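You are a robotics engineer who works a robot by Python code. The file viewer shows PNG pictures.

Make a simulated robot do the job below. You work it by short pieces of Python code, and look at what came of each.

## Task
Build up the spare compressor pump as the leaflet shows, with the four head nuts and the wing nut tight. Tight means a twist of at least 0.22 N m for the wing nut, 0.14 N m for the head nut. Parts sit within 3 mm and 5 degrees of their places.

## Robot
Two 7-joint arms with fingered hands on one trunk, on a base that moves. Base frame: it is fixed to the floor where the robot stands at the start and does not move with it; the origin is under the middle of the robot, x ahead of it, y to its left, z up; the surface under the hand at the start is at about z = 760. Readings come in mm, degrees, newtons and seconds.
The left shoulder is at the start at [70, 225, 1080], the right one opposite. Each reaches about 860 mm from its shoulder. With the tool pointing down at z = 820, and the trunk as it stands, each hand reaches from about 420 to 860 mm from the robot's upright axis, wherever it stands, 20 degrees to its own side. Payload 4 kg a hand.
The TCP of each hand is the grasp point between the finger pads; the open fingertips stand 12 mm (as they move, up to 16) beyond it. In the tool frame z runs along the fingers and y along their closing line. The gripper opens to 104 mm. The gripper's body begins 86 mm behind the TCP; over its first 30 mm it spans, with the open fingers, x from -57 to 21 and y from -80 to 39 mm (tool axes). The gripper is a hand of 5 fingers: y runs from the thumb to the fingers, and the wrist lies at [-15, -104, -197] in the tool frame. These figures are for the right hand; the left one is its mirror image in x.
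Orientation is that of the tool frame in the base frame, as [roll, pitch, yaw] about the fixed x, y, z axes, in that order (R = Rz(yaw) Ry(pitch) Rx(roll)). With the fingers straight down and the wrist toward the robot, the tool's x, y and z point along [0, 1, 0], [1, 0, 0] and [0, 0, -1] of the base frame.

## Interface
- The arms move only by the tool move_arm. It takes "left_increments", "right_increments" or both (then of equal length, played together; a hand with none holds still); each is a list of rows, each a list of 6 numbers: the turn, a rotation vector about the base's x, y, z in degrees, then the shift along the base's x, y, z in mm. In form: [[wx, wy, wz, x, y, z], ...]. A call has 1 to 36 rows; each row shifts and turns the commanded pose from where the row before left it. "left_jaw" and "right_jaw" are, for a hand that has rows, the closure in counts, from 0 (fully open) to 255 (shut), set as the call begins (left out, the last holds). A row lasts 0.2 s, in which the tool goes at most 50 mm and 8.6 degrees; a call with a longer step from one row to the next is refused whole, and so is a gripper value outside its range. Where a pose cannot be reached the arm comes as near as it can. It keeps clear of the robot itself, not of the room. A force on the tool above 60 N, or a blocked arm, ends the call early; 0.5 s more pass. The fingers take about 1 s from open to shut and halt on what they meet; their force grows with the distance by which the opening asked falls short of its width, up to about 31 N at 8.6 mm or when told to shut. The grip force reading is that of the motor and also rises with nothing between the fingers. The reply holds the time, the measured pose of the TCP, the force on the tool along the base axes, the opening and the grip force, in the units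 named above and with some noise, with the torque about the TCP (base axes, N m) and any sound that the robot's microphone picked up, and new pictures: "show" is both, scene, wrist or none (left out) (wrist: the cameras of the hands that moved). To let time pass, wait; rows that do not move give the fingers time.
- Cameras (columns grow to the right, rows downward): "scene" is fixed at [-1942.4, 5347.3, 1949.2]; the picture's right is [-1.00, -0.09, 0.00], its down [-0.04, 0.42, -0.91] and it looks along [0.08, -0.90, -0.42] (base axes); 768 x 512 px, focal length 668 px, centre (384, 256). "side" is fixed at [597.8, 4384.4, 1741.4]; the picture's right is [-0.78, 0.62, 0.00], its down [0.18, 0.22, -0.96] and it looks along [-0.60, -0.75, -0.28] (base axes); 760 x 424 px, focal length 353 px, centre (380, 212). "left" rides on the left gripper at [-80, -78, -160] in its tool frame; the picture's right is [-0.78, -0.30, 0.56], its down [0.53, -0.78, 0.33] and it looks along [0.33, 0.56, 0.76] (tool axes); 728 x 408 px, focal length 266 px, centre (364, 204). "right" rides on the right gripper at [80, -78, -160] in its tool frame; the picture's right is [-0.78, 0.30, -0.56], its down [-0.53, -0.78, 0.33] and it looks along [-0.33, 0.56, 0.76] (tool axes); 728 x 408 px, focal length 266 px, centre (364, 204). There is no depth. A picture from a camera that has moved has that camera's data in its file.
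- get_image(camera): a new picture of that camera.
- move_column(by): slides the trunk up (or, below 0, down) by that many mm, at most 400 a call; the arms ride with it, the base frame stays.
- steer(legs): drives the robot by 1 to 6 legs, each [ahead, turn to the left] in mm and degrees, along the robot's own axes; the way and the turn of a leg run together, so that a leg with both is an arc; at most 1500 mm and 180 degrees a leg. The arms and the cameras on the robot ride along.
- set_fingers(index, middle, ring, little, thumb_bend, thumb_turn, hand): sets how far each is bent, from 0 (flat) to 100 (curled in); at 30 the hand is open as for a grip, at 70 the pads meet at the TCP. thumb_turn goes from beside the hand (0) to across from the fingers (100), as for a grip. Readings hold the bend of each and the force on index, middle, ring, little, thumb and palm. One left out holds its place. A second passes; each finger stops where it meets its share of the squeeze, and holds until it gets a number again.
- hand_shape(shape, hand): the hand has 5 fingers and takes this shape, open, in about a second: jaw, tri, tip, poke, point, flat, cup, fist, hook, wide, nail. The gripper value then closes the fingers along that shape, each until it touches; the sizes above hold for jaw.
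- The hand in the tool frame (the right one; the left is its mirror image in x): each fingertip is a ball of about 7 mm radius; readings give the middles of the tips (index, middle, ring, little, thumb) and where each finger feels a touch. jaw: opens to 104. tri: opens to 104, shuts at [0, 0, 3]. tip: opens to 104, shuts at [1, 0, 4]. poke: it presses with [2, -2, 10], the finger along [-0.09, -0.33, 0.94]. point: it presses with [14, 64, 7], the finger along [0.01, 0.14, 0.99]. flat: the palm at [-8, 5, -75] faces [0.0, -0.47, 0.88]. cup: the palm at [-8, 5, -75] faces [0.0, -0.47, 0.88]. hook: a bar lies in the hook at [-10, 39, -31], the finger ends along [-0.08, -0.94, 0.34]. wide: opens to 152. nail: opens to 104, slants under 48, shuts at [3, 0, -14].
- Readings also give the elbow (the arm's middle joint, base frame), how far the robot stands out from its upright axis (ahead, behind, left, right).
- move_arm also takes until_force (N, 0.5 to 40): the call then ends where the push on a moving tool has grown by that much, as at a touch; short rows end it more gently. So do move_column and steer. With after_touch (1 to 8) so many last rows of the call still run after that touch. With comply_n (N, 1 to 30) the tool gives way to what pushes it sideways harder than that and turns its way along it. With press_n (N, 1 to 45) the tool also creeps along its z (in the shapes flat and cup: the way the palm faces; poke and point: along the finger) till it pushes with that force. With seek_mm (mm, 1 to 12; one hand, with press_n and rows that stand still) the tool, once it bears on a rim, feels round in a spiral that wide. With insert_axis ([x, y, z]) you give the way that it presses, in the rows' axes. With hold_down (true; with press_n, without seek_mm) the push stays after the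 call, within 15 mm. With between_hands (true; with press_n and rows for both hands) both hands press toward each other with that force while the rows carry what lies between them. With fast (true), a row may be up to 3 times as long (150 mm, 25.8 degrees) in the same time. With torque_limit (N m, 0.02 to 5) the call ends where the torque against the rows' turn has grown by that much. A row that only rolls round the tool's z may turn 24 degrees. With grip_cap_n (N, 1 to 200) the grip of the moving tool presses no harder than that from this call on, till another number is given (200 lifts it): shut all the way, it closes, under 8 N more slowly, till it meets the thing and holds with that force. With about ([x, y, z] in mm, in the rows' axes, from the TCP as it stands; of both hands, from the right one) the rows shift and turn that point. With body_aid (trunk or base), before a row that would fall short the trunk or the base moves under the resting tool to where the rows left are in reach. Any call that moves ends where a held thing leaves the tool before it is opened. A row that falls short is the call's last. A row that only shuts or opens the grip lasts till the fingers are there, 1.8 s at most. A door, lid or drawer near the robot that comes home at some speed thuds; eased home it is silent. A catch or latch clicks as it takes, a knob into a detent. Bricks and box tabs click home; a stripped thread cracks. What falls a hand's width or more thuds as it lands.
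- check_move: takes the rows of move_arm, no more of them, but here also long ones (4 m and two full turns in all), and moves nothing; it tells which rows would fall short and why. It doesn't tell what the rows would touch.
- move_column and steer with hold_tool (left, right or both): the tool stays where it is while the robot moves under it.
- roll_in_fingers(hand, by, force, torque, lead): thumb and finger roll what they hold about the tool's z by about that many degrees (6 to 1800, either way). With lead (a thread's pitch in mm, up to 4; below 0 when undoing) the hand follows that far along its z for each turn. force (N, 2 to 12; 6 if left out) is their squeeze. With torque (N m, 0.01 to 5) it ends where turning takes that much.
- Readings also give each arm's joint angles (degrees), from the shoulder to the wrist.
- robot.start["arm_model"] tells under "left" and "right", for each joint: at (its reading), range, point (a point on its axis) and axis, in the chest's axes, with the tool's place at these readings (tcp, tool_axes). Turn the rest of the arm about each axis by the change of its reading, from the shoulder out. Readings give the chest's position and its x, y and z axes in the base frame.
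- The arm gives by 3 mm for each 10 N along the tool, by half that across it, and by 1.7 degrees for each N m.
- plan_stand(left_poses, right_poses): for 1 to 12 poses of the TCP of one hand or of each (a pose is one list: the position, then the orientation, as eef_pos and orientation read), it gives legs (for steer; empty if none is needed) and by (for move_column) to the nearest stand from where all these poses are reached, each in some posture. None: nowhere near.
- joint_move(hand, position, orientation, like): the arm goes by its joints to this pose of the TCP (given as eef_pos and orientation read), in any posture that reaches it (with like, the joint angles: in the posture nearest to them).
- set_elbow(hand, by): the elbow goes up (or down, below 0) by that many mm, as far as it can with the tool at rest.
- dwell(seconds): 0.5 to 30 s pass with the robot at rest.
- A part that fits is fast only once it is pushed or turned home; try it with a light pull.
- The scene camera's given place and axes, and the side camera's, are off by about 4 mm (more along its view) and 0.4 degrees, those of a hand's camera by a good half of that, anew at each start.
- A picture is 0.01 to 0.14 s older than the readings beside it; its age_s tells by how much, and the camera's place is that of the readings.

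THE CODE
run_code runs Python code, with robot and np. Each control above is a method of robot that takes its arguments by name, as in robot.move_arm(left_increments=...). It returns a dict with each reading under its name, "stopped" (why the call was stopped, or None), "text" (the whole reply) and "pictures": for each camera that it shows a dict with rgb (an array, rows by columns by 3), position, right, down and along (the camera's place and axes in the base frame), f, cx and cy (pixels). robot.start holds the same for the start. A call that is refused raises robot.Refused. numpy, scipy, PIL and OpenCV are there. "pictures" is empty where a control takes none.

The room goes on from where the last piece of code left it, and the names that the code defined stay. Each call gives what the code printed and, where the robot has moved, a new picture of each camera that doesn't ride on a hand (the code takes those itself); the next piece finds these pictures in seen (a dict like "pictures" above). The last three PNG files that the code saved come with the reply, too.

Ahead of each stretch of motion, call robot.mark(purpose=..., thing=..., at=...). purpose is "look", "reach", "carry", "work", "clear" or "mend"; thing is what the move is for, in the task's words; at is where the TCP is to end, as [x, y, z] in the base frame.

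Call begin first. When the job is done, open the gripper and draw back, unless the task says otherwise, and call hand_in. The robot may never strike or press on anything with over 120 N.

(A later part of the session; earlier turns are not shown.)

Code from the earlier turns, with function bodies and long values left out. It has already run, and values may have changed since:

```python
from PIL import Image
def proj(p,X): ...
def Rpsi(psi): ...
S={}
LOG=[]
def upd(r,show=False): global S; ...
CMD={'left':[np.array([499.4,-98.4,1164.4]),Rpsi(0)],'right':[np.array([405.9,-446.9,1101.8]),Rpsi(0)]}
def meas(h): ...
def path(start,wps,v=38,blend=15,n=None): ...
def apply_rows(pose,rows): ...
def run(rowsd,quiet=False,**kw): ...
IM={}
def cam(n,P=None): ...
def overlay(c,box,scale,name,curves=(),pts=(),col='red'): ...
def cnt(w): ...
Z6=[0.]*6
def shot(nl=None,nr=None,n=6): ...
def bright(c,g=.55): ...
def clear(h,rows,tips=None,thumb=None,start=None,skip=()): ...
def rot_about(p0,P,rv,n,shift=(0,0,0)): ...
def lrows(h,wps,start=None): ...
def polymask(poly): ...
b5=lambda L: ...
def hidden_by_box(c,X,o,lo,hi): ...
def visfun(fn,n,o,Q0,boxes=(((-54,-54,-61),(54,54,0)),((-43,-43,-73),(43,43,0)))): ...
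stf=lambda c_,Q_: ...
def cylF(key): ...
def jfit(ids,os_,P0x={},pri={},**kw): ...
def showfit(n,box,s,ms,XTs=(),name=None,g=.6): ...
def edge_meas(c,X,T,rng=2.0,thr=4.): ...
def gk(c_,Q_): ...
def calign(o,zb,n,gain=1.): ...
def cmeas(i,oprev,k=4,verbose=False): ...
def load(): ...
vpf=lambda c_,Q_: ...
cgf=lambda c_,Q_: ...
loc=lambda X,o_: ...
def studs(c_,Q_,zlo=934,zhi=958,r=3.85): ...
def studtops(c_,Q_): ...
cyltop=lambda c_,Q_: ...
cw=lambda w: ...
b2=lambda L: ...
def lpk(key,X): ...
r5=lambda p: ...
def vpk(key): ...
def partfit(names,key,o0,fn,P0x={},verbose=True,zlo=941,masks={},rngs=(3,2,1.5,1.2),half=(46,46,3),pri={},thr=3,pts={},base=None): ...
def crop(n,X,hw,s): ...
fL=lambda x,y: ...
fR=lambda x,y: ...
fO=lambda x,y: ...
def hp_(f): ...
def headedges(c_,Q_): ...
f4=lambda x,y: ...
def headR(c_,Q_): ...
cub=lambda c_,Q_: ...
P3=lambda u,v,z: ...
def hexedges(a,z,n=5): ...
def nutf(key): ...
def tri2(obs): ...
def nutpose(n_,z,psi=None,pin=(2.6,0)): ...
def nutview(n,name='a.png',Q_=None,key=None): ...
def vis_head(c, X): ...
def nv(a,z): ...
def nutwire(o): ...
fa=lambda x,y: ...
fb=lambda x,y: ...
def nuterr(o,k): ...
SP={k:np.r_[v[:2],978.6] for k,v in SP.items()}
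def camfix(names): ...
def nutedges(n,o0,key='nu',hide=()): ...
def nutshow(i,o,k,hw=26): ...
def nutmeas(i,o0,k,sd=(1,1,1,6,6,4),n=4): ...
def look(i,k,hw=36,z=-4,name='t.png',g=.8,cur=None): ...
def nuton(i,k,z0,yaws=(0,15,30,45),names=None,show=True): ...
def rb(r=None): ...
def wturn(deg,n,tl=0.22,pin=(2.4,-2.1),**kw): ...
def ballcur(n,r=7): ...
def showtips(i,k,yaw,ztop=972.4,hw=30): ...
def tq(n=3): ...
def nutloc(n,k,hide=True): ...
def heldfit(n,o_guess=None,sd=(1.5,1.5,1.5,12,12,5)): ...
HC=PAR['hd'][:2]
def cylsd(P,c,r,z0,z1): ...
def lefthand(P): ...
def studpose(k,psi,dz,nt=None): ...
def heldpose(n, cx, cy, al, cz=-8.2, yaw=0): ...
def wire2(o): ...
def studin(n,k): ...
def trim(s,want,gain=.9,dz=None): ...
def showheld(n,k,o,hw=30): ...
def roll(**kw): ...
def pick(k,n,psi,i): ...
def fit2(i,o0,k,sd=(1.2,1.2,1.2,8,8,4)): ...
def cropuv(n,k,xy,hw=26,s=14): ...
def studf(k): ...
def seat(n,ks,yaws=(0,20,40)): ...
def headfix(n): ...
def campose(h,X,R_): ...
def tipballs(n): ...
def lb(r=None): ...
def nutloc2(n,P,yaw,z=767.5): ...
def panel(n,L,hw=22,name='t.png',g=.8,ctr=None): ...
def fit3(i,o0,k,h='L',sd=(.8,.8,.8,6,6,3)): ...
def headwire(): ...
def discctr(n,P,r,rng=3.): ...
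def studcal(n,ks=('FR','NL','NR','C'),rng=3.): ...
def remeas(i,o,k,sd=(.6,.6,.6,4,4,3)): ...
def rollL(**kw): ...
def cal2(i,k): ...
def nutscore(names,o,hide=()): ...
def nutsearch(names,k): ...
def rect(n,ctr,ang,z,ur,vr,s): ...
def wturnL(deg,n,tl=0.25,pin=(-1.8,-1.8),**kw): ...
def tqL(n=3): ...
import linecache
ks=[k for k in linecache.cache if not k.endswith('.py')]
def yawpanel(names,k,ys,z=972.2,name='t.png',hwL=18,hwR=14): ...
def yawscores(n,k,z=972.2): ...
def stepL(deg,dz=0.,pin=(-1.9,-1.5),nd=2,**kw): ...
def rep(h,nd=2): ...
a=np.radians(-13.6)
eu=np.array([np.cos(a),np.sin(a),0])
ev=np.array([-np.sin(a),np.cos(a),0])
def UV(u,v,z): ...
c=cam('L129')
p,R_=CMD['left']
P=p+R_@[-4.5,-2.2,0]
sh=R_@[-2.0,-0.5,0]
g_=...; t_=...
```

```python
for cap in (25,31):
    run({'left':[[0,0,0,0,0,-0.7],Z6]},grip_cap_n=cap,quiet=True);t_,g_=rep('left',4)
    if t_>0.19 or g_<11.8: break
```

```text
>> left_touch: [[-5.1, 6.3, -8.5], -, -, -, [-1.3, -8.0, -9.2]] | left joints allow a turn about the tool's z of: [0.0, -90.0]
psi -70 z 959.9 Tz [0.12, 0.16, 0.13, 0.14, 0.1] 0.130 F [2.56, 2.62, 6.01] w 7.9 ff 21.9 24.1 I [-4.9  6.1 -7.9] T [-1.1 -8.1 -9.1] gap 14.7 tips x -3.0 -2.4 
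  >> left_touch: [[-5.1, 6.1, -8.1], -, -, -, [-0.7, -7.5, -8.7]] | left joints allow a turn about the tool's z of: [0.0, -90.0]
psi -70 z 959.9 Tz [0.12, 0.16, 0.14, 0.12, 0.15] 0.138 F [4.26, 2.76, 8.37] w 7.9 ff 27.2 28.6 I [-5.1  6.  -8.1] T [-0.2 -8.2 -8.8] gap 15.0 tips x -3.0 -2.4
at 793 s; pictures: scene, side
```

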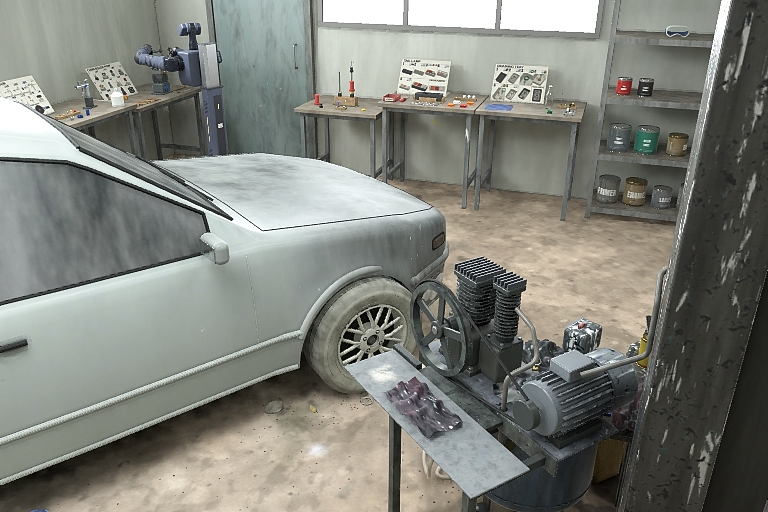

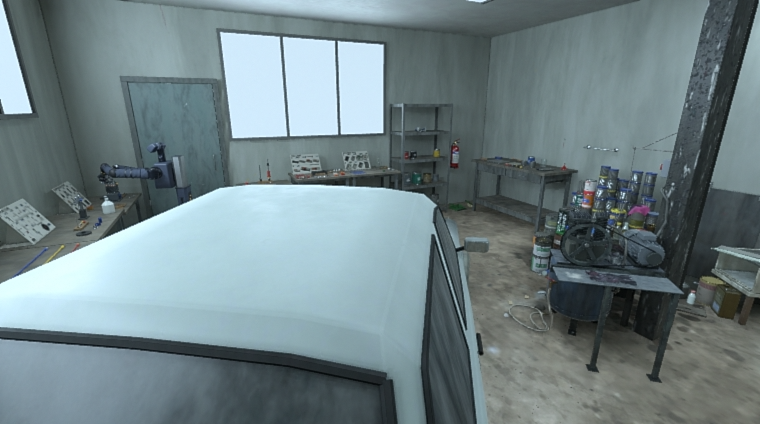

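```python
print(S['left_joint angles'],[j['range'] for j in robot.start['arm_model']['left']['joints']] if 'joints' in robot.start['arm_model']['left'] else robot.start['arm_model']['left'])
p,R_=CMD['left'];P=p+R_@[-2.6,-1.2,0]
print(robot.check_move(left_increments=rot_about(p,P,[0,0,-21],7))['text'])
shot('L130','R130',8);IM['R130']['d']=IM['R128']['d'].copy();IM['L130']['d']=np.array([0,-1.,0,0,0,0])
studcal('L130',ks=('FR','NL','NR'),rng=4);studcal('R130',ks=('FR','NL','NR'));print(studin('L130','FL'))
for n in('L130','R130'): yawscores(n,'FL')
yawpanel(['L130','R130'],'FL',(2,-4,-10))
```

```text
[93.4, 9.8, -84.7, 61.8, -98.4, 60.4, -165.8] {'at': [124.69, 0.53, -81.5, 76.01, -94.33, 97.66, -104.97], 'range': [[-66.0, 170.0], [-23.0, 147.0], [-147.0, 147.0], [2.0, 144.0], [-164.0, 164.0], [-115.0, 115.0], [-172.0, 172.0]], 'point': [[69.8, 155.2, 0.0], [69.8, 225.2, 0.0], [151.2, 226.2, 56.4], [339.6, 208.6, 190.4], [368.3, 118.6, 226.7], [394.6, -83.2, 281.7], [427.7, -83.2, 237.7]], 'axis': [[0.0, -1.0, 0.0002], [-0.5692, 0.0002, 0.8222], [-0.8222, -0.0094, -0.5692], [0.5641, -0.1479, -0.8124], [-0.1245, 0.9573, -0.2608], [0.7713, 0.2587, 0.5815], [-0.602, 0.0001, 0.7985]], 'slides': [False, False, False, False, False, False, False], 'tcp': [499.0, -98.3, 84.4], 'tool_axes': [[-0.0003, 1.0, -0.0003], [1.0, 0.0003, 0.0002], [0.0002, -0.0003, -1.0]]}
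left hand would fall short: row 3, 4, 5, 6, 7 (row 3: joint 7 at its end (1 is at the shoulder); short by 0.0 mm and 3.0 degrees; another posture of the arm reaches the last pose; with body_aid the robot looks for a place from which the rows are in reach)
left fingertips at the last pose, as now bent (base frame): [[583.0, -397.0, 969.0], [594.0, -385.0, 1014.0], [611.0, -383.0, 1020.0], [623.0, -383.0, 1026.0], [584.0, -374.0, 970.0]]
FR [7.  0.2 1.4] NL [13.6 -0.4  0.4] NR [15.4  0.   0. ] 
 L130 [-0.1 -1.2  0.2 -0.1 -0.1  0. ] res [-0.2 -1.   0.3 -0.  -0.1  0.4]
FR [ 9.6  1.8 -0.2] NL [12.3  3.   0.4] NR [13.8  2.8 -0.2] 
 R130 [-0.2  0.4 -0.3  0.   0.  -0.1] res [-0.1  0.3 -0.  -0.2 -0.  -0. ]
L130 stud top in tool [ -2.5  -2.1 -18.3] cam corr [-0.1 -1.2  0.2 -0.1 -0.1  0. ]
[ -2.6  -2.1 -18.3]
L130 FL best 9 [7.5, 7.9, 8.7, 9.4, 9.4, 8.3, 8.1, 8.1, 8.4, 8.4, 8.1, 7.4, 7.6, 7.6, 7.6, 7.2, 6.6, 5.8, 5.9, 6.4]
R130 FL best 42 [9.4, 9.4, 9.3, 9.3, 8.2, 7.8, 8.8, 8.2, 8.9, 9.6, 9.4, 8.7, 9.4, 10.5, 10.8, 10.6, 9.3, 9.8, 9.5, 10.8]
at 793 s; pictures: scene, side, t.png
```

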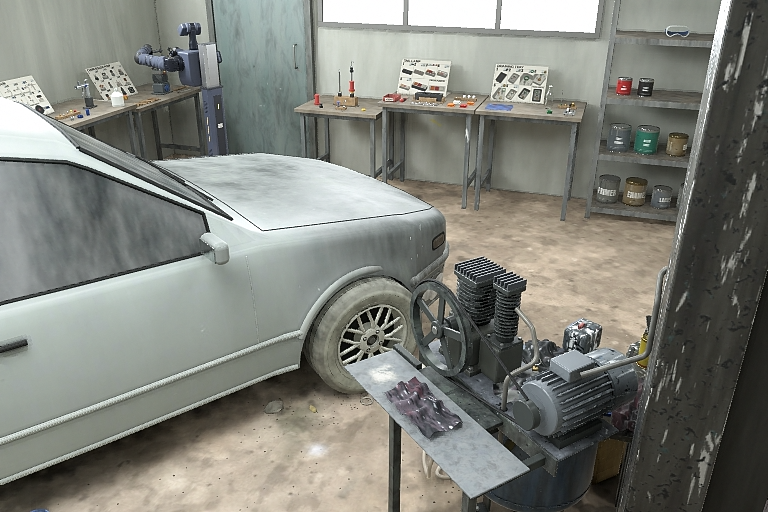

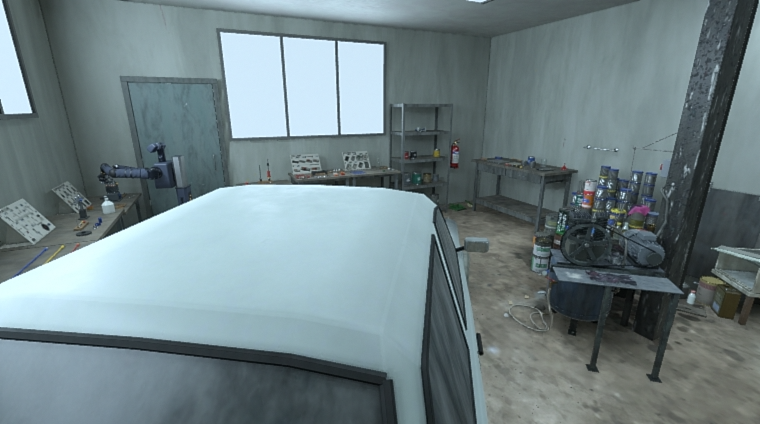

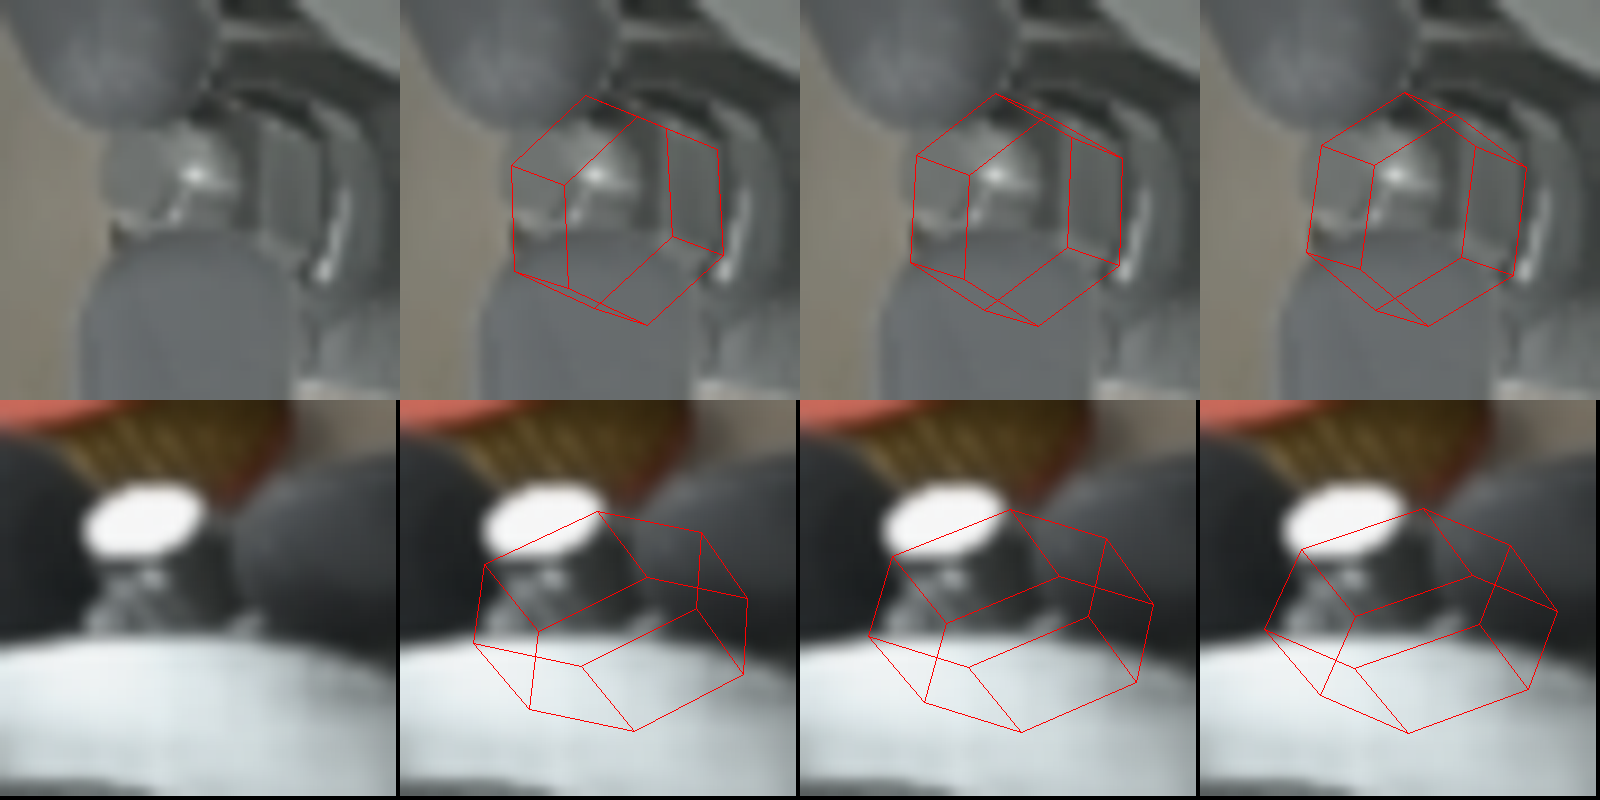

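```python
t_,g_=stepL(2.5,pin=(-2.6,-1.5),nd=4)
if g_>12 and t_<0.2: t_,g_=stepL(2.5,pin=(-2.6,-1.5),nd=4)
print(S['left_joint angles'])
```

```text
psi -72 z 959.9 Tz [0.17, 0.17, 0.19, 0.19, 0.17] 0.178 F [3.55, 2.02, 8.53] w 7.9 ff 27.7 29.5 I [-5.9  5.9 -8. ] T [-1.1 -8.  -9. ] gap 14.7 tips x -3.0 -2.4 
psi -74 z 959.9 Tz [0.14, 0.15, 0.18, 0.18, 0.16] 0.162 F [5.06, 0.18, 8.11] w 7.8 ff 28.3 27.8 I [-4.9  6.  -7.9] T [-0.7 -7.7 -8.8] gap 14.3 tips x -3.0 -2.4 
[96.5, 9.8, -90.3, 60.4, -90.2, 57.0, -171.6]
at 799 s; pictures: scene, side
```

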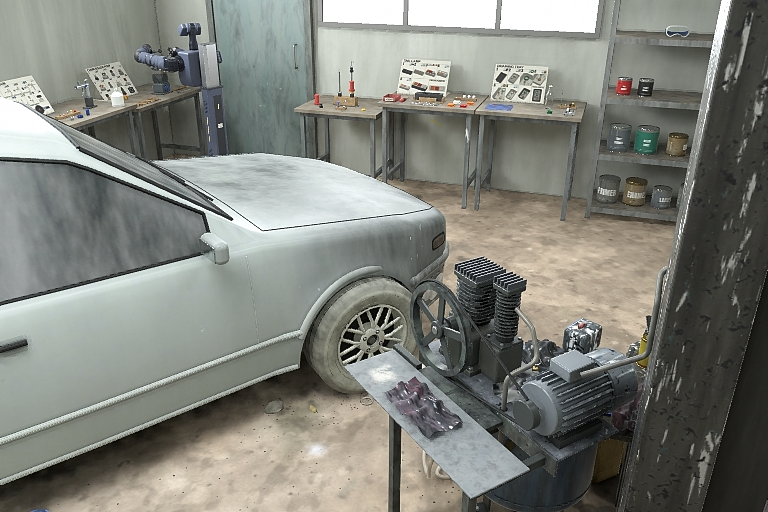

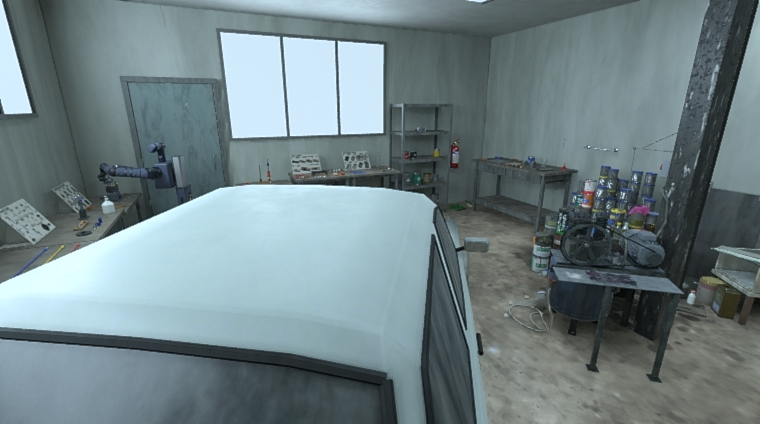

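```python
TR=[[2.5,10.5,-14]]+[[-8.8,-1.5,-56],[-25,-4.5,-64],[-38,-5.5,-68]]+[[2.4,-13.6,-15]]
print(LOG[115]['right_fingertips'])
TR=LOG[115]['right_fingertips'];TL=S['left_fingertips']
def bitepose(h,k,psi,z=959.3):
    R_=Rpsi(psi);pin=[2.3 if h=='right' else -2.5,-1.7,0]
    return [np.r_[SP[k][:2]+[.4,1.3],z]-R_@pin,R_]
for h,k,ps in(('right','NL',(56,45,35,25,15,5,-5)),('left','NL',(45,35,25,15,5,-5)),('right','NR',(-20,-30,-40,-50,-60,-70)),('right','FR',(45,30,20,10,0,-10))):
    for psi in ps:
        b=bitepose(h,k,psi);print(k,psi,end=' ');clear(h,[Z6],tips=TR if h=='right' else TL,start=b,skip=('studs','cyl','head','lefthand'))
for psi in(45,35,25,15):
    b=bitepose('left','NL',psi);print(psi,robot.check_move(left_increments=lrows('left',[(CMD['left'][0]+[0,0,30],Rpsi(-40)),(b[0]+[0,0,30],b[1]),b]))['text'].split('\n')[0])
```

```text
[[3.9, 9.9, -12.5], [-8.9, -2.8, -56.1], [-25.4, -4.2, -62.7], [-35.9, -6.3, -69.0], [2.4, -13.5, -15.2]]
NL 56 right {'cstud': (6, 0, [-36, -6, -69]), 'disc': (5, 0, [3, -15, -24])}
NL 45 right {'cstud': (0, 0, [-36, -6, -69]), 'disc': (8, 0, [3, -15, -24])}
NL 35 right {'cstud': (-2, 0, [-36, -6, -69]), 'disc': (10, 0, [3, -15, -24])}
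NL 25 right {'cstud': (1, 0, [-38, 22, -80]), 'disc': (12, 0, [3, -15, -24])}
NL 15 right {'cstud': (-6, 0, [-38, 22, -80]), 'disc': (13, 0, [4, 19, -22])}
NL 5 right {'cstud': (-11, 0, [-38, 22, -80]), 'disc': (9, 0, [4, 19, -22])}
NL -5 right {'cstud': (-11, 0, [-38, 22, -80]), 'disc': (6, 0, [4, 19, -22])}
NL 45 left {'cstud': (24, 0, [-4, -22, -68]), 'disc': (7, 0, [-3, -15, -24])}
NL 35 left {'cstud': (27, 0, [-4, -19, -50]), 'disc': (9, 0, [-3, -15, -24])}
NL 25 left {'cstud': (30, 0, [-4, -19, -50]), 'disc': (12, 0, [-3, -15, -24])}
NL 15 left {'cstud': (28, 0, [0, 22, -80]), 'disc': (11, 0, [-3, 19, -24])}
NL 5 left {'cstud': (24, 0, [0, 22, -80]), 'disc': (7, 0, [-3, 19, -24])}
NL -5 left {'cstud': (20, 0, [0, 22, -80]), 'disc': (4, 0, [-3, 19, -24])}
NR -20 right {'cstud': (15, 0, [0, 22, -80]), 'disc': (-2, 0, [4, 19, -22])}
NR -30 right {'cstud': (19, 0, [0, 22, -80]), 'disc': (2, 0, [4, 19, -22])}
NR -40 right {'cstud': (23, 0, [0, 22, -80]), 'disc': (5, 0, [4, 19, -22])}
NR -50 right {'cstud': (27, 0, [0, 22, -80]), 'disc': (9, 0, [4, 19, -22])}
NR -60 right {'cstud': (26, 0, [4, -19, -50]), 'disc': (8, 0, [3, -15, -24])}
NR -70 right {'cstud': (23, 0, [4, -19, -50]), 'disc': (5, 0, [3, -15, -24])}
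FR 45 right {'cstud': (27, 0, [0, 22, -80]), 'disc': (9, 0, [4, 19, -22])}
FR 30 right {'cstud': (26, 0, [4, -19, -50]), 'disc': (8, 0, [3, -15, -24])}
FR 20 right {'cstud': (22, 0, [4, -22, -68]), 'disc': (6, 0, [3, -15, -24])}
FR 10 right {'cstud': (19, 0, [4, -22, -68]), 'disc': (3, 0, [3, -15, -24])}
FR 0 right {'cstud': (15, 0, [5, -24, -76]), 'disc': (1, 0, [3, -15, -24])}
FR -10 right {'cstud': (12, 0, [5, -24, -76]), 'disc': (-1, 0, [3, -15, -24])}
45 left hand would fall short: row 2, 3 (row 2: the arm would meet the robot's body; short by 7.0 mm and 9.0 degrees; no clear posture reaches the last pose from here; it does with the base 100.0 mm ahead and 0.0 to the left; it does with the tool turned by [-10.0, -11.0, 0.0] degrees about the base axes; with body_aid the robot looks for a place from which the rows are in reach)
35 every row is in reach
25 every row is in reach
15 every row is in reach
at 799 s; pictures: scene, side
```

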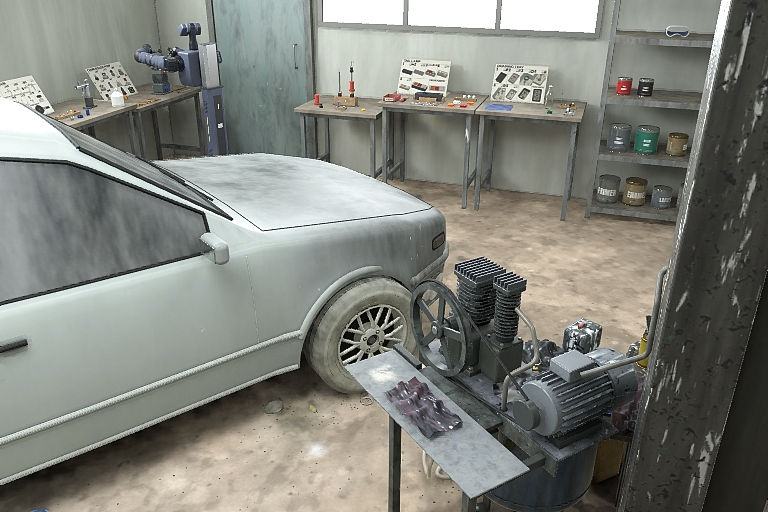

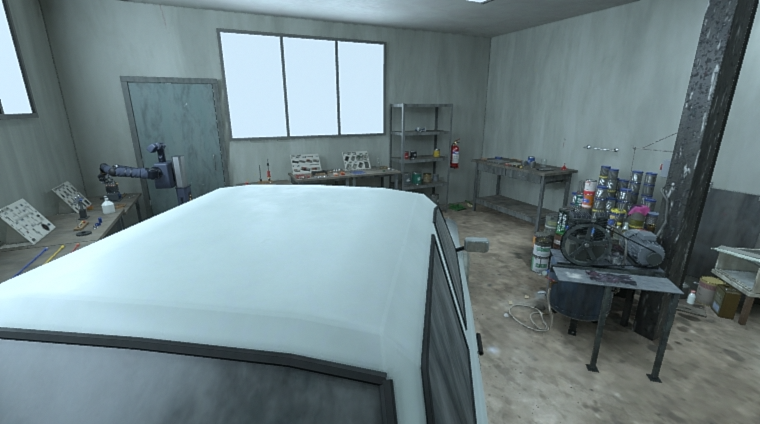

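```python
bNL=bitepose('left','NL',36,z=976)
p0,R0=CMD['left'];print(np.round(p0,1))
mid=UV(0,47,990)
wl=[(p0+[0,0,14],R0),(p0+[0,3,32],Rpsi(-62)),(mid,Rpsi(-15)),(bNL[0]+[0,2,13],Rpsi(31)),(bNL[0],bNL[1])]
wr=[(np.array([545,-640,985.]),Rpsi(15))]
rl=[[0,0,0,0,0,2.],[0,0,0,0,0,4.]];st=apply_rows(CMD['left'],rl)
rl=rl+path(st,wl,v=36,blend=8)
rr=path(CMD['right'],wr,v=38,n=9);rr+=[Z6]*(len(rl)-len(rr));print(len(rl))
TLo=[[-3.4,15.1,-12.6],[7.7,-3.6,-50.2],[25.0,-5.8,-57.5],[35.8,-6.5,-63.4],[-2.5,-15.8,-15.3]]
clear('left',rl[4:],tips=TLo,start=apply_rows(CMD['left'],rl[:4]),skip=('lefthand',));clear('right',rr,skip=('lefthand',))
print(robot.check_move(left_increments=rl,right_increments=rr)['text'])
c=campose('left',*bNL);print(np.round(c['position']),np.round(campose('right',*wr[0])['position']),{k:proj(c,SP[k]).round().tolist() for k in SP})
```

```text
[ 585.5 -387.2  954.5]
22
left {'studs': (6, 17, [-2, -16, -15]), 'cyl': (50, 17, [-2, -16, -15]), 'head': (10, 17, [-2, -16, -15]), 'cstud': (26, 4, [-4, -20, -50]), 'disc': (10, 17, [-2, -16, -15])}
right {'studs': (69, 0, [2, -23, -15]), 'cyl': (54, 0, [2, 22, -13]), 'head': (62, 0, [2, -23, -15])}
right hand would fall short: row 6, 7, 8 (row 6: joint 4 at its end (1 is at the shoulder); short by 10.0 mm and 2.0 degrees; no clear posture reaches the last pose from here; it does with the base 100.0 mm ahead and 0.0 to the left; it does with the tool turned by [-15.0, -26.0, 0.0] degrees about the base axes; with body_aid the robot looks for a place from which the rows are in reach)
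left fingertips at the last pose, as now bent (base frame): [[531.0, -362.0, 991.0], [515.0, -360.0, 1036.0], [504.0, -348.0, 1042.0], [496.0, -339.0, 1048.0], [512.0, -375.0, 992.0]]
right fingertips at the last pose, as now bent (base frame): [[568.0, -632.0, 997.0], [545.0, -649.0, 1032.0], [547.0, -665.0, 1040.0], [549.0, -677.0, 1046.0], [524.0, -643.0, 999.0]]
[ 505. -477. 1136.] [ 449. -583. 1145.] {'FR': [505.0, 187.0], 'NL': [372.0, 252.0], 'NR': [464.0, 297.0], 'FL': [408.0, 168.0]}
at 799 s; pictures: scene, side
```

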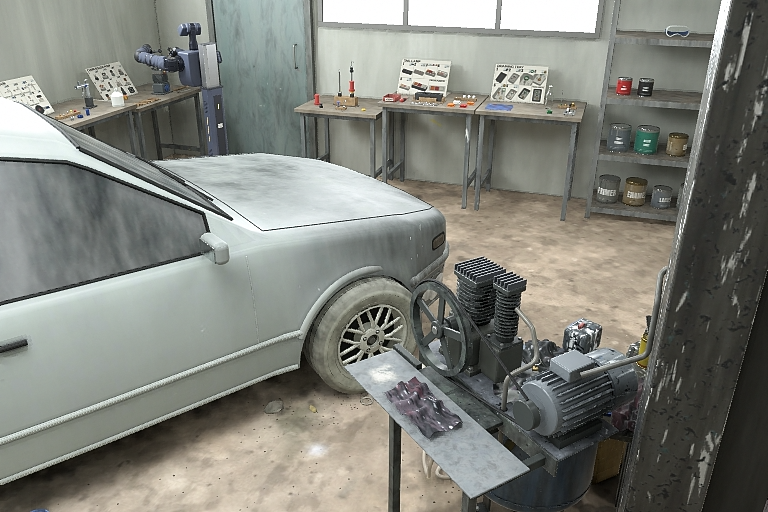

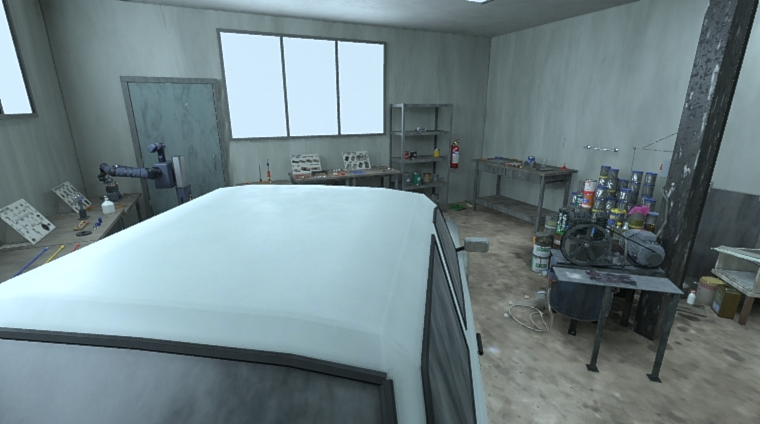

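```python
wr=[(np.array([515,-625,975.]),Rpsi(8))]
rr=path(CMD['right'],wr,v=38,n=9);rr+=[Z6]*(len(rl)-len(rr))
t=robot.check_move(left_increments=rl,right_increments=rr)['text'];print(t)
if 'every row' in t:
    robot.mark(purpose='reach',thing='head nut 2',at=[float(x) for x in bNL[0]])
    run({'left':rl,'right':rr},left_jaw=cnt(16),grip_cap_n=200,quiet=True);lb();rb()
    shot('L131','R131',8);IM['L131']['d']=np.array([0,-1.,0,0,0,0]);IM['R131']['d']=np.array([0,-1.,0,0,0,0])
    studcal('L131',ks=('FR','FL','NR'),rng=4);print(studin('L131','NL'))
    Image.fromarray(bright(cam('L131'),.8)['rgb']).resize((1456,816),Image.BICUBIC).save('a.png')
    Image.fromarray(bright(cam('R131'),.8)['rgb']).resize((1456,816),Image.BICUBIC).save('b.png')
```

```text
every row is in reach
left fingertips at the last pose, as now bent (base frame): [[531.0, -362.0, 991.0], [515.0, -360.0, 1036.0], [504.0, -348.0, 1042.0], [496.0, -339.0, 1048.0], [512.0, -375.0, 992.0]]
right fingertips at the last pose, as now bent (base frame): [[538.0, -619.0, 987.0], [514.0, -634.0, 1022.0], [513.0, -650.0, 1030.0], [514.0, -662.0, 1036.0], [494.0, -626.0, 989.0]]
  >> left joints allow a turn about the tool's z of: [120.0, 0.0] | right joints allow a turn about the tool's z of: [110.0, -10.0]
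t 803.8 pos [520.9, -364.4, 976.6] yaw [-179.7, -0.2, 126.9] F [1.3, -0.3, 0.2] T [-0.02, 0.0, -0.04] w 16.2 gf 0.0 [0.0, 0.0, 0.0, 0.0, 0.0, 0.1] 
   tips [-3.3, 16.7, -12.2] [-3.4, -16.2, -15.0] touch None
t 803.8 pos [517.4, -625.0, 974.4] yaw [179.7, 0.0, 98.0] F [-0.5, 0.8, 1.2] T [0.0, -0.02, 0.03] w 29.9 gf 0.1 [0.1, 0.1, 0.1, 0.1, 0.1, 0.0] 
   tips [2.5, 22.2, -12.7] [1.6, -23.1, -14.9] touch None None
FR [16.2 -0.2  0.4] FL [19.   0.   0.6] NR [18.   0.4  0.6] 
 L131 [ 0.4 -0.9  0.2  0.   0.  -0.1] res [ 0.2  0.1 -0.  -0.1 -0.2 -0.1]
L131 stud top in tool [-2.6 -3.7 -0.9] cam corr [ 0.4 -0.9  0.2  0.   0.  -0.1]
[-2.6 -3.7 -0.9]
at 804 s; pictures: scene, side, a.png, b.png
```

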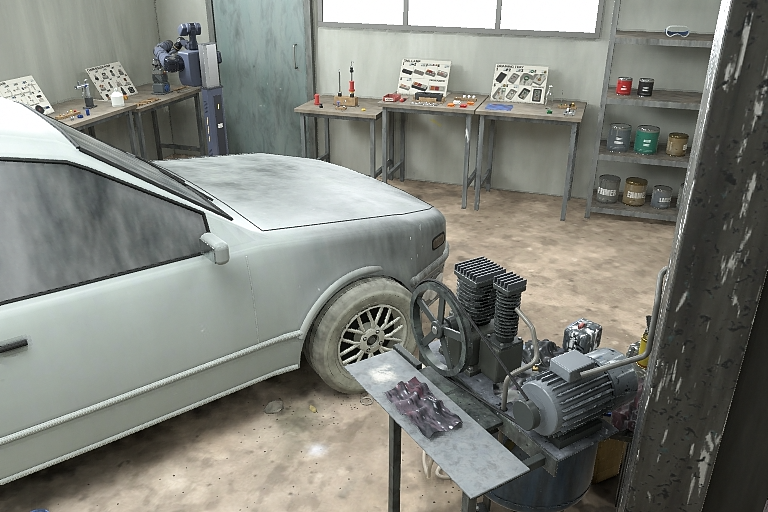

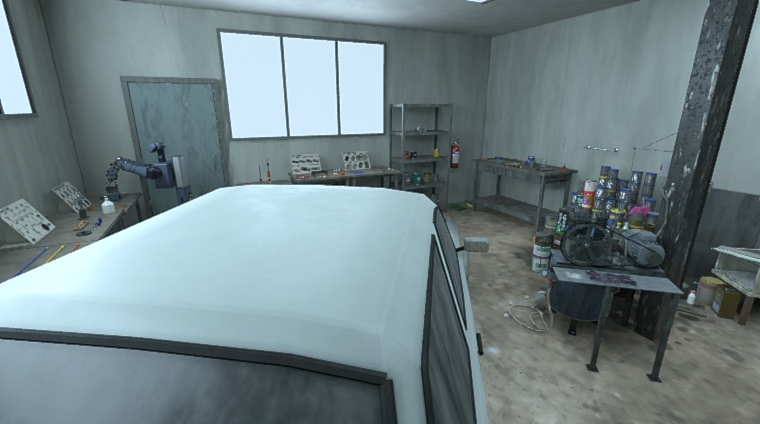

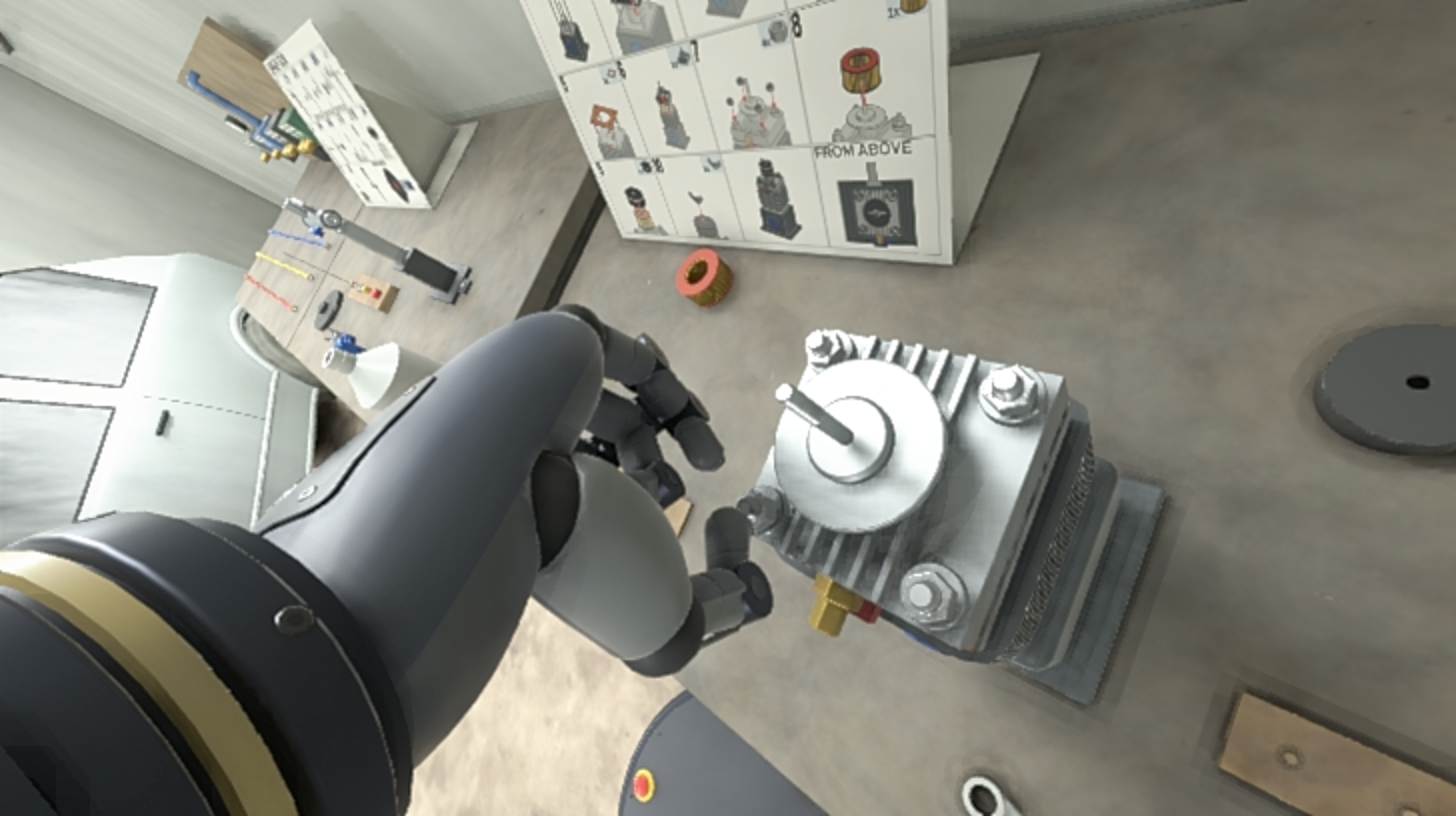

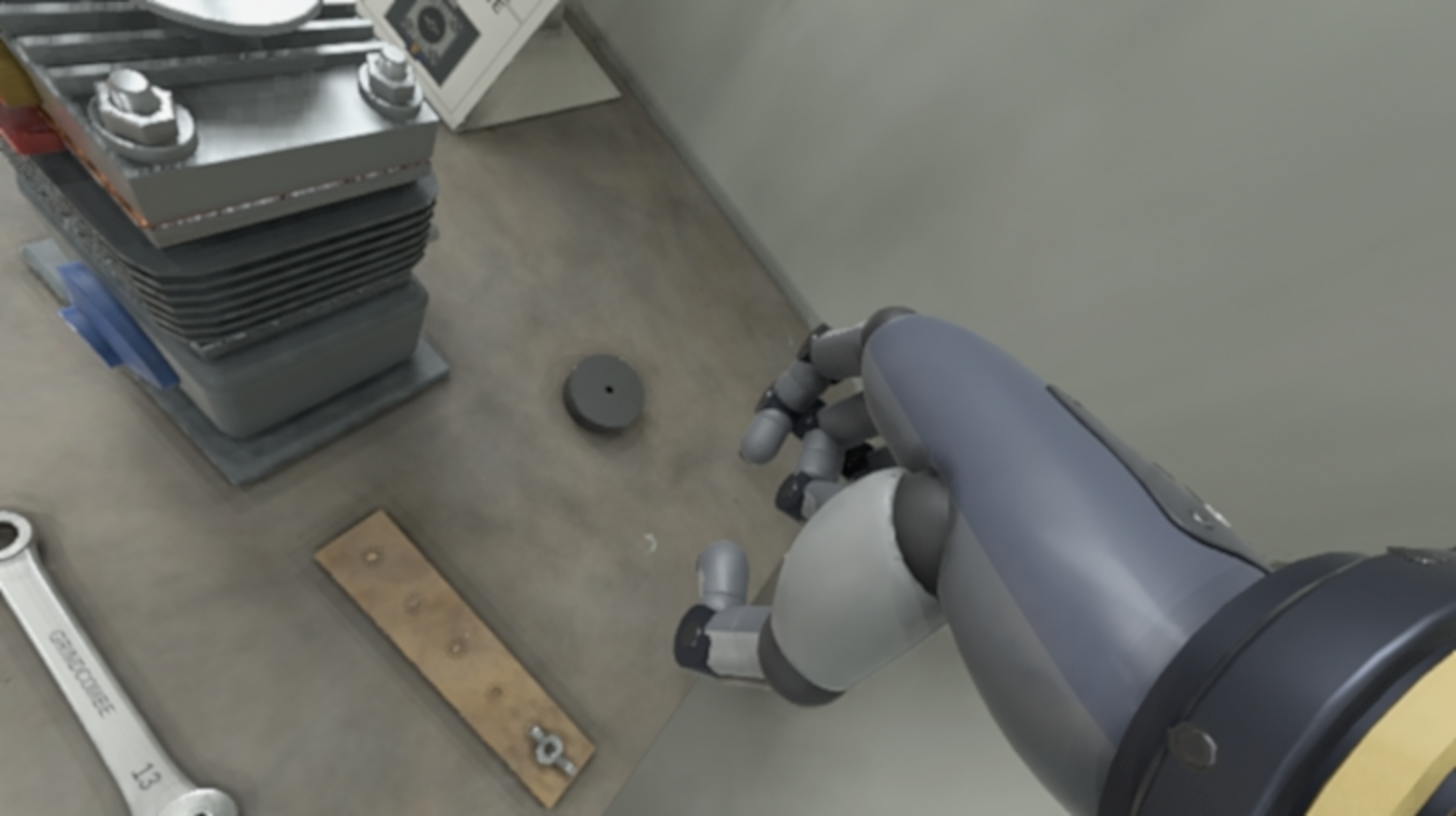

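```python
studcal('R131',ks=('FR','NR'),rng=5)
for k,ns in(('NL',['L131']),('NL',['R129']),('NL',['R125']),('NL',['L129']),('FL',['L131']),('NR',['L131']),('NR',['R131']),('NR',['R129']),('FR',['L131']),('FR',['R131']),('FR',['R129'])): nutsearch(ns,k)
yawpanel(['L131','R125','L129'],'NL',(50,42,34),z=972.4)
```

```text
FR [8.4 2.2 0.6] NR [10.4  3.   1.6] 
 R131 [-0.3  0.2 -0.3 -0.   0.1 -0. ] res [-0.1  0.3  0.  -0.2]
NL ['L131'] [ 16.7 972.3  39. ]
NL ['R129'] [ 23.6 972.9  39. ]
NL ['R125'] [ 24.2 972.7  39. ]
NL ['L129'] [ 20.1 974.3  45. ]
FL ['L131'] [ 29.1 970.9  51. ]
NR ['L131'] [ 22.8 973.7  18. ]
NR ['R131'] [ 24.4 972.1  18. ]
NR ['R129'] [ 21.1 971.5  24. ]
FR ['L131'] [ 24.3 971.5   6. ]
FR ['R131'] [ 26.4 971.3  21. ]
FR ['R129'] [ 25.7 970.9  24. ]
at 804 s; pictures: t.png
```

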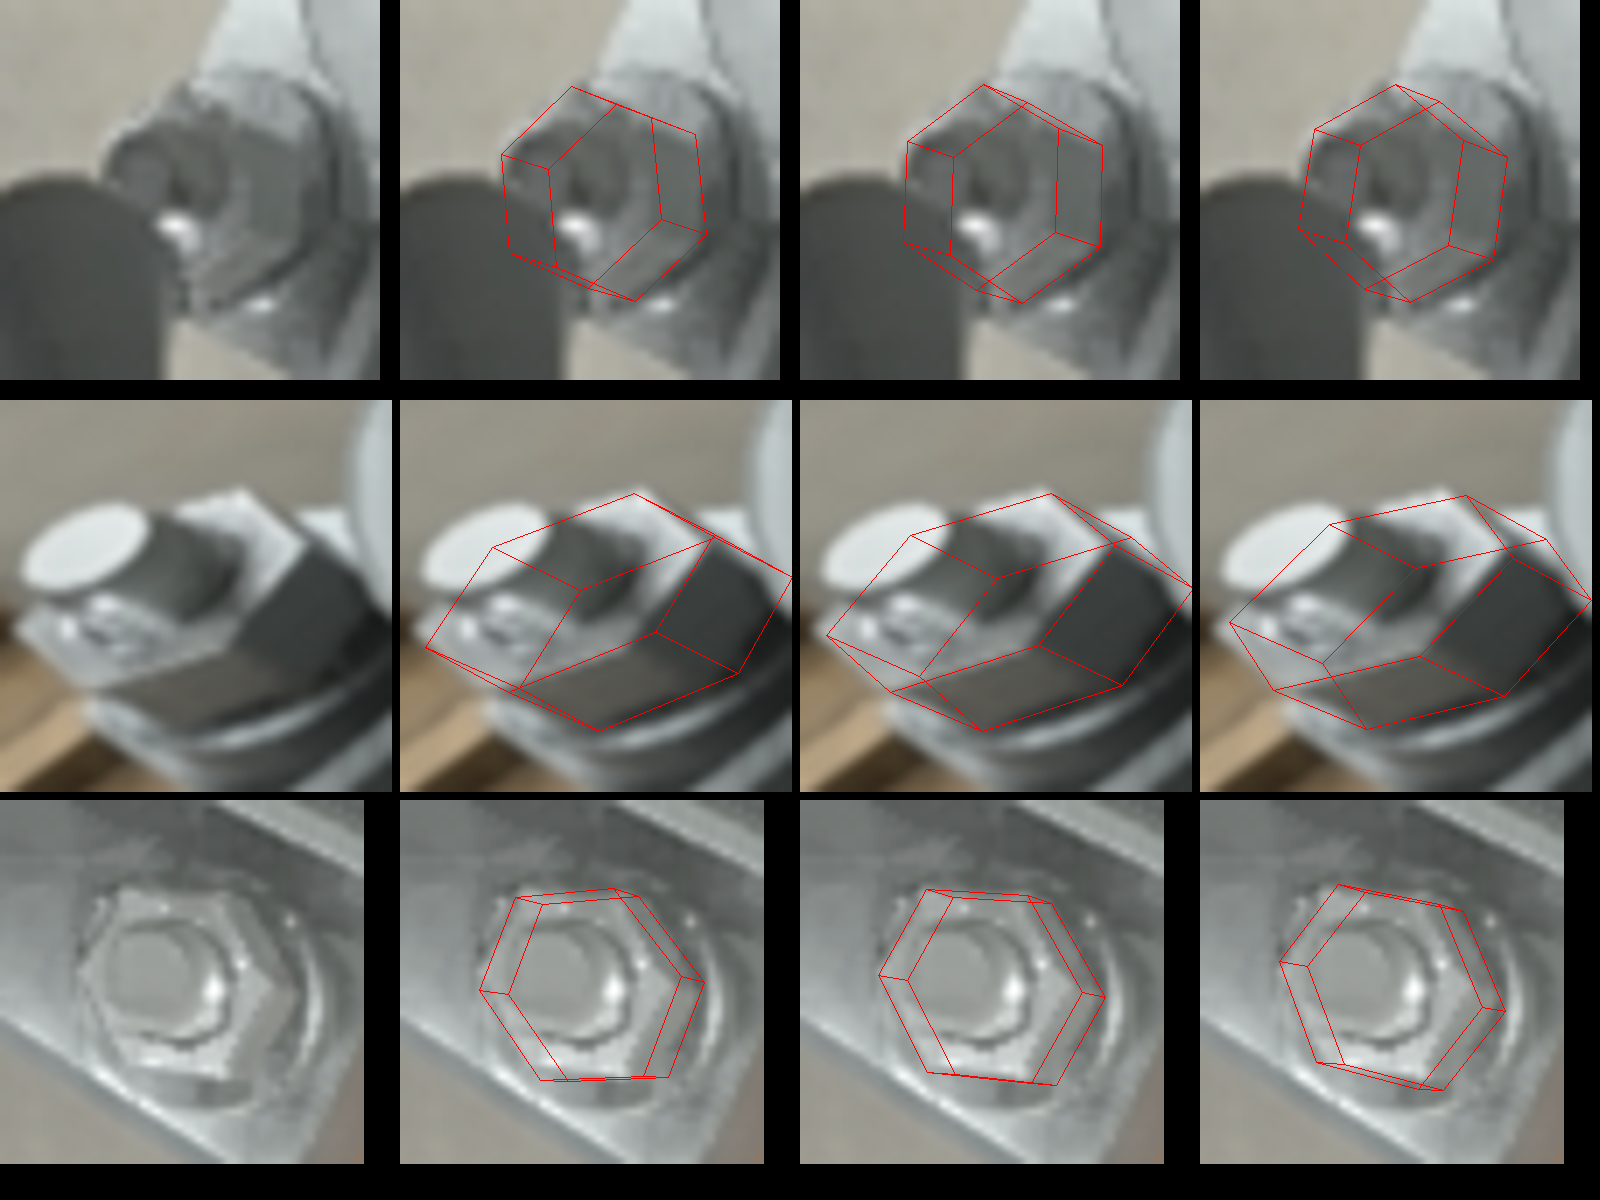

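```python
def calh(h,i,k):
    n=('L' if h=='left' else 'R')+str(i);shot(**{'nl' if h=='left' else 'nr':n},n=8);IM[n]['d']=np.array([0,-1.,0,0,0,0])
    import io,contextlib
    with contextlib.redirect_stdout(io.StringIO()) as f_: studcal(n,ks=[q for q in SP if q!=k and proj(cam(n),SP[q])[1]>12],rng=4)
    print(f_.getvalue().split('res')[-1].strip(),end=' ');return studin(n,k)
def shift_tool(h,d,n=1,**kw):
    b=CMD[h][1]@np.array(d,float);w=np.array([1.] if n==1 else [.6,.4] if n==2 else [.4,.4,.2])
    return run({h:[[0,0,0,*map(float,b*x)] for x in w]},quiet=True,**kw)
s=np.array([-2.6,-3.7,-0.9])
shift_tool('left',s-[-2.5,-1.8,-19.5],3);lb()
s=calh('left',132,'NL')
look(132,'NL',hw=26,z=-6)
```

```text
>> left joints allow a turn about the tool's z of: [120.0, 0.0]
t 804.7 pos [520.6, -366.8, 960.4] yaw [-179.6, -0.1, 126.6] F [-0.9, 0.2, 0.0] T [0.02, 0.02, 0.01] w 16.2 gf 0.1 [0.0, 0.0, 0.0, 0.0, 0.0, 0.0] 
   tips [-3.3, 16.7, -12.2] [-3.4, -16.2, -15.0] touch None
[-0.  -0.1  0.  -0.  -0.   0.2] L132 stud top in tool [ -2.5  -1.2 -18.8] cam corr [-0.8 -0.8 -0.3 -0.   0.   0.1]
at 805 s; pictures: scene, side, t.png
```

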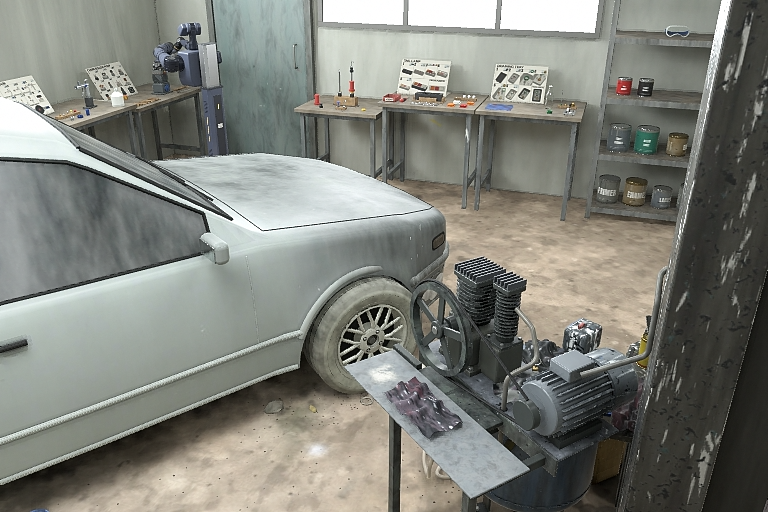

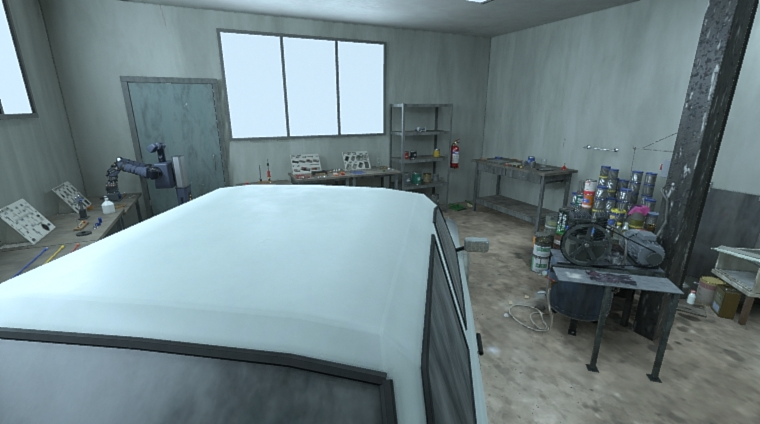

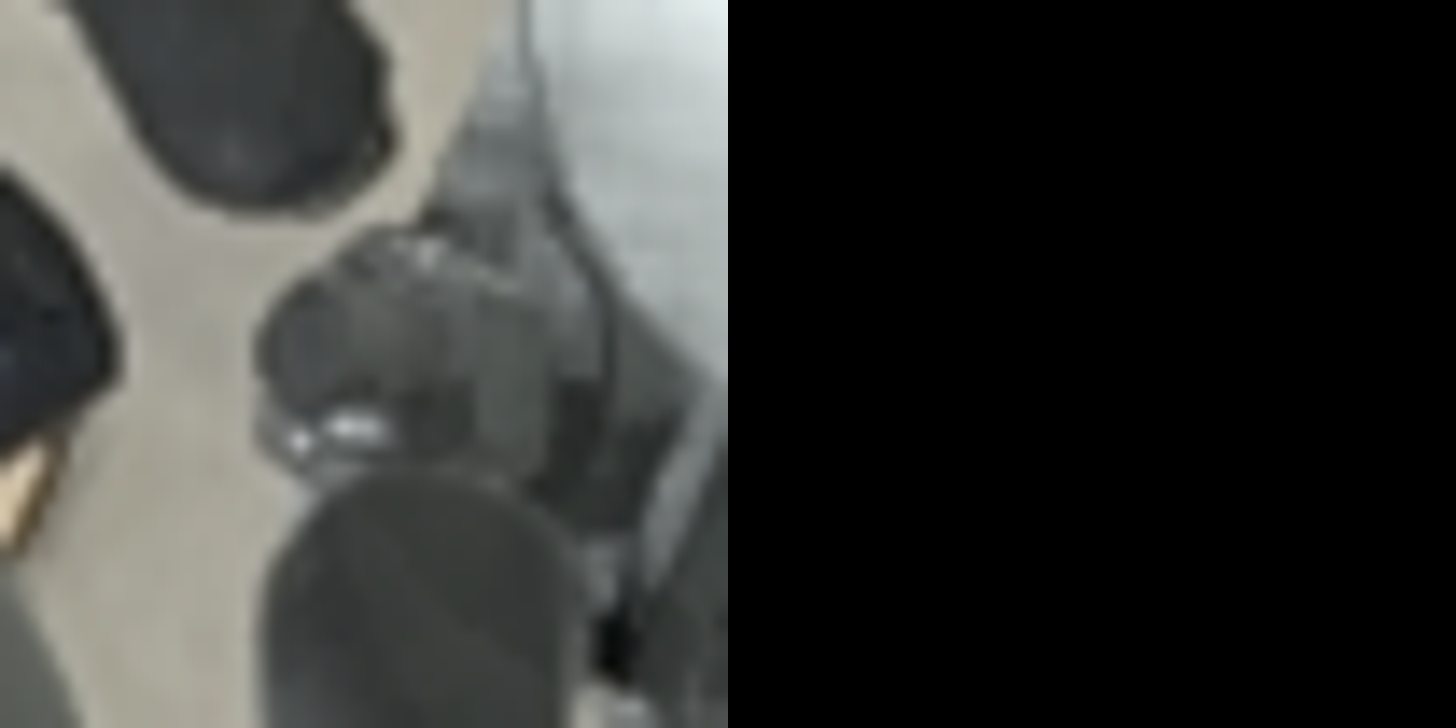

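```python
def step(h,deg,dz=0.,pin=None,nd=2,n=2,**kw):
    pin=pin or ((-2.5,-1.6) if h=='left' else (2.3,-1.6))
    p,R_=CMD[h];P=p+R_@[pin[0],pin[1],0];rows=rot_about(p,P,[0,0,-deg],n,shift=(0,0,dz))
    r=upd(robot.move_arm(**{h+'_increments':rows},**kw));CMD[h]=apply_rows(CMD[h],rows) if not r['stopped'] else meas(h)
    return rep(h,nd)
robot.mark(purpose='work',thing='head nut 2',at=[520.6,-366.8,959])
run({'left':[Z6]*3+[[0,0,0,0,0,-.8],Z6]},left_jaw=255,grip_cap_n=5,quiet=True);rep('left',0)
for i in range(4):
    if min(S['left_finger forces'][0],S['left_finger forces'][4])>3: break
    rep('left',1)
t_,g_=step('left',0.01,dz=-2,nd=0,grip_cap_n=16)
if g_>11.8:
    for k in range(2):
        t_,g_=step('left',8,nd=1)
        if t_>0.06 or g_<11.8: break
```

```text
>> left_touch: [[-2.7, 4.5, -11.9], -, -, -, [-2.4, -8.0, -11.8]] | left joints allow a turn about the tool's z of: [120.0, 0.0]
Traceback (most recent call last):
  File "code252", line 7, in <module>
    run({'left':[Z6]*3+[[0,0,0,0,0,-.8],Z6]},left_jaw=255,grip_cap_n=5,quiet=True);rep('left',0)
                                                                                   ~~~^^^^^^^^^^
  File "code241", line 11, in rep
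    print('psi %.0f z %.1f'%(S[h+'_orientation'][2]-90,S[h+'_eef_pos'][2]),'Tz',T,'%.3f'%np.mean(T),'F',S[h+'_mean force'],'w',S[h+'_grip_width'],'ff',S[h+'_finger forces'][0],S[h+'_finger forces'][4],'I',np.round(I_,1),'T',np.round(T_,1),'gap %.1f'%np.linalg.norm((I_-T_)[:2]),'tips x',S[h+'_fingertips'][0][0],S[h+'_fingertips'][4][0],S.get('sound') or '')
                                                                                                        ~^^^^^^^^^^^^^^^^^
KeyError: 'left_mean force'
at 807 s; pictures: scene, side
```

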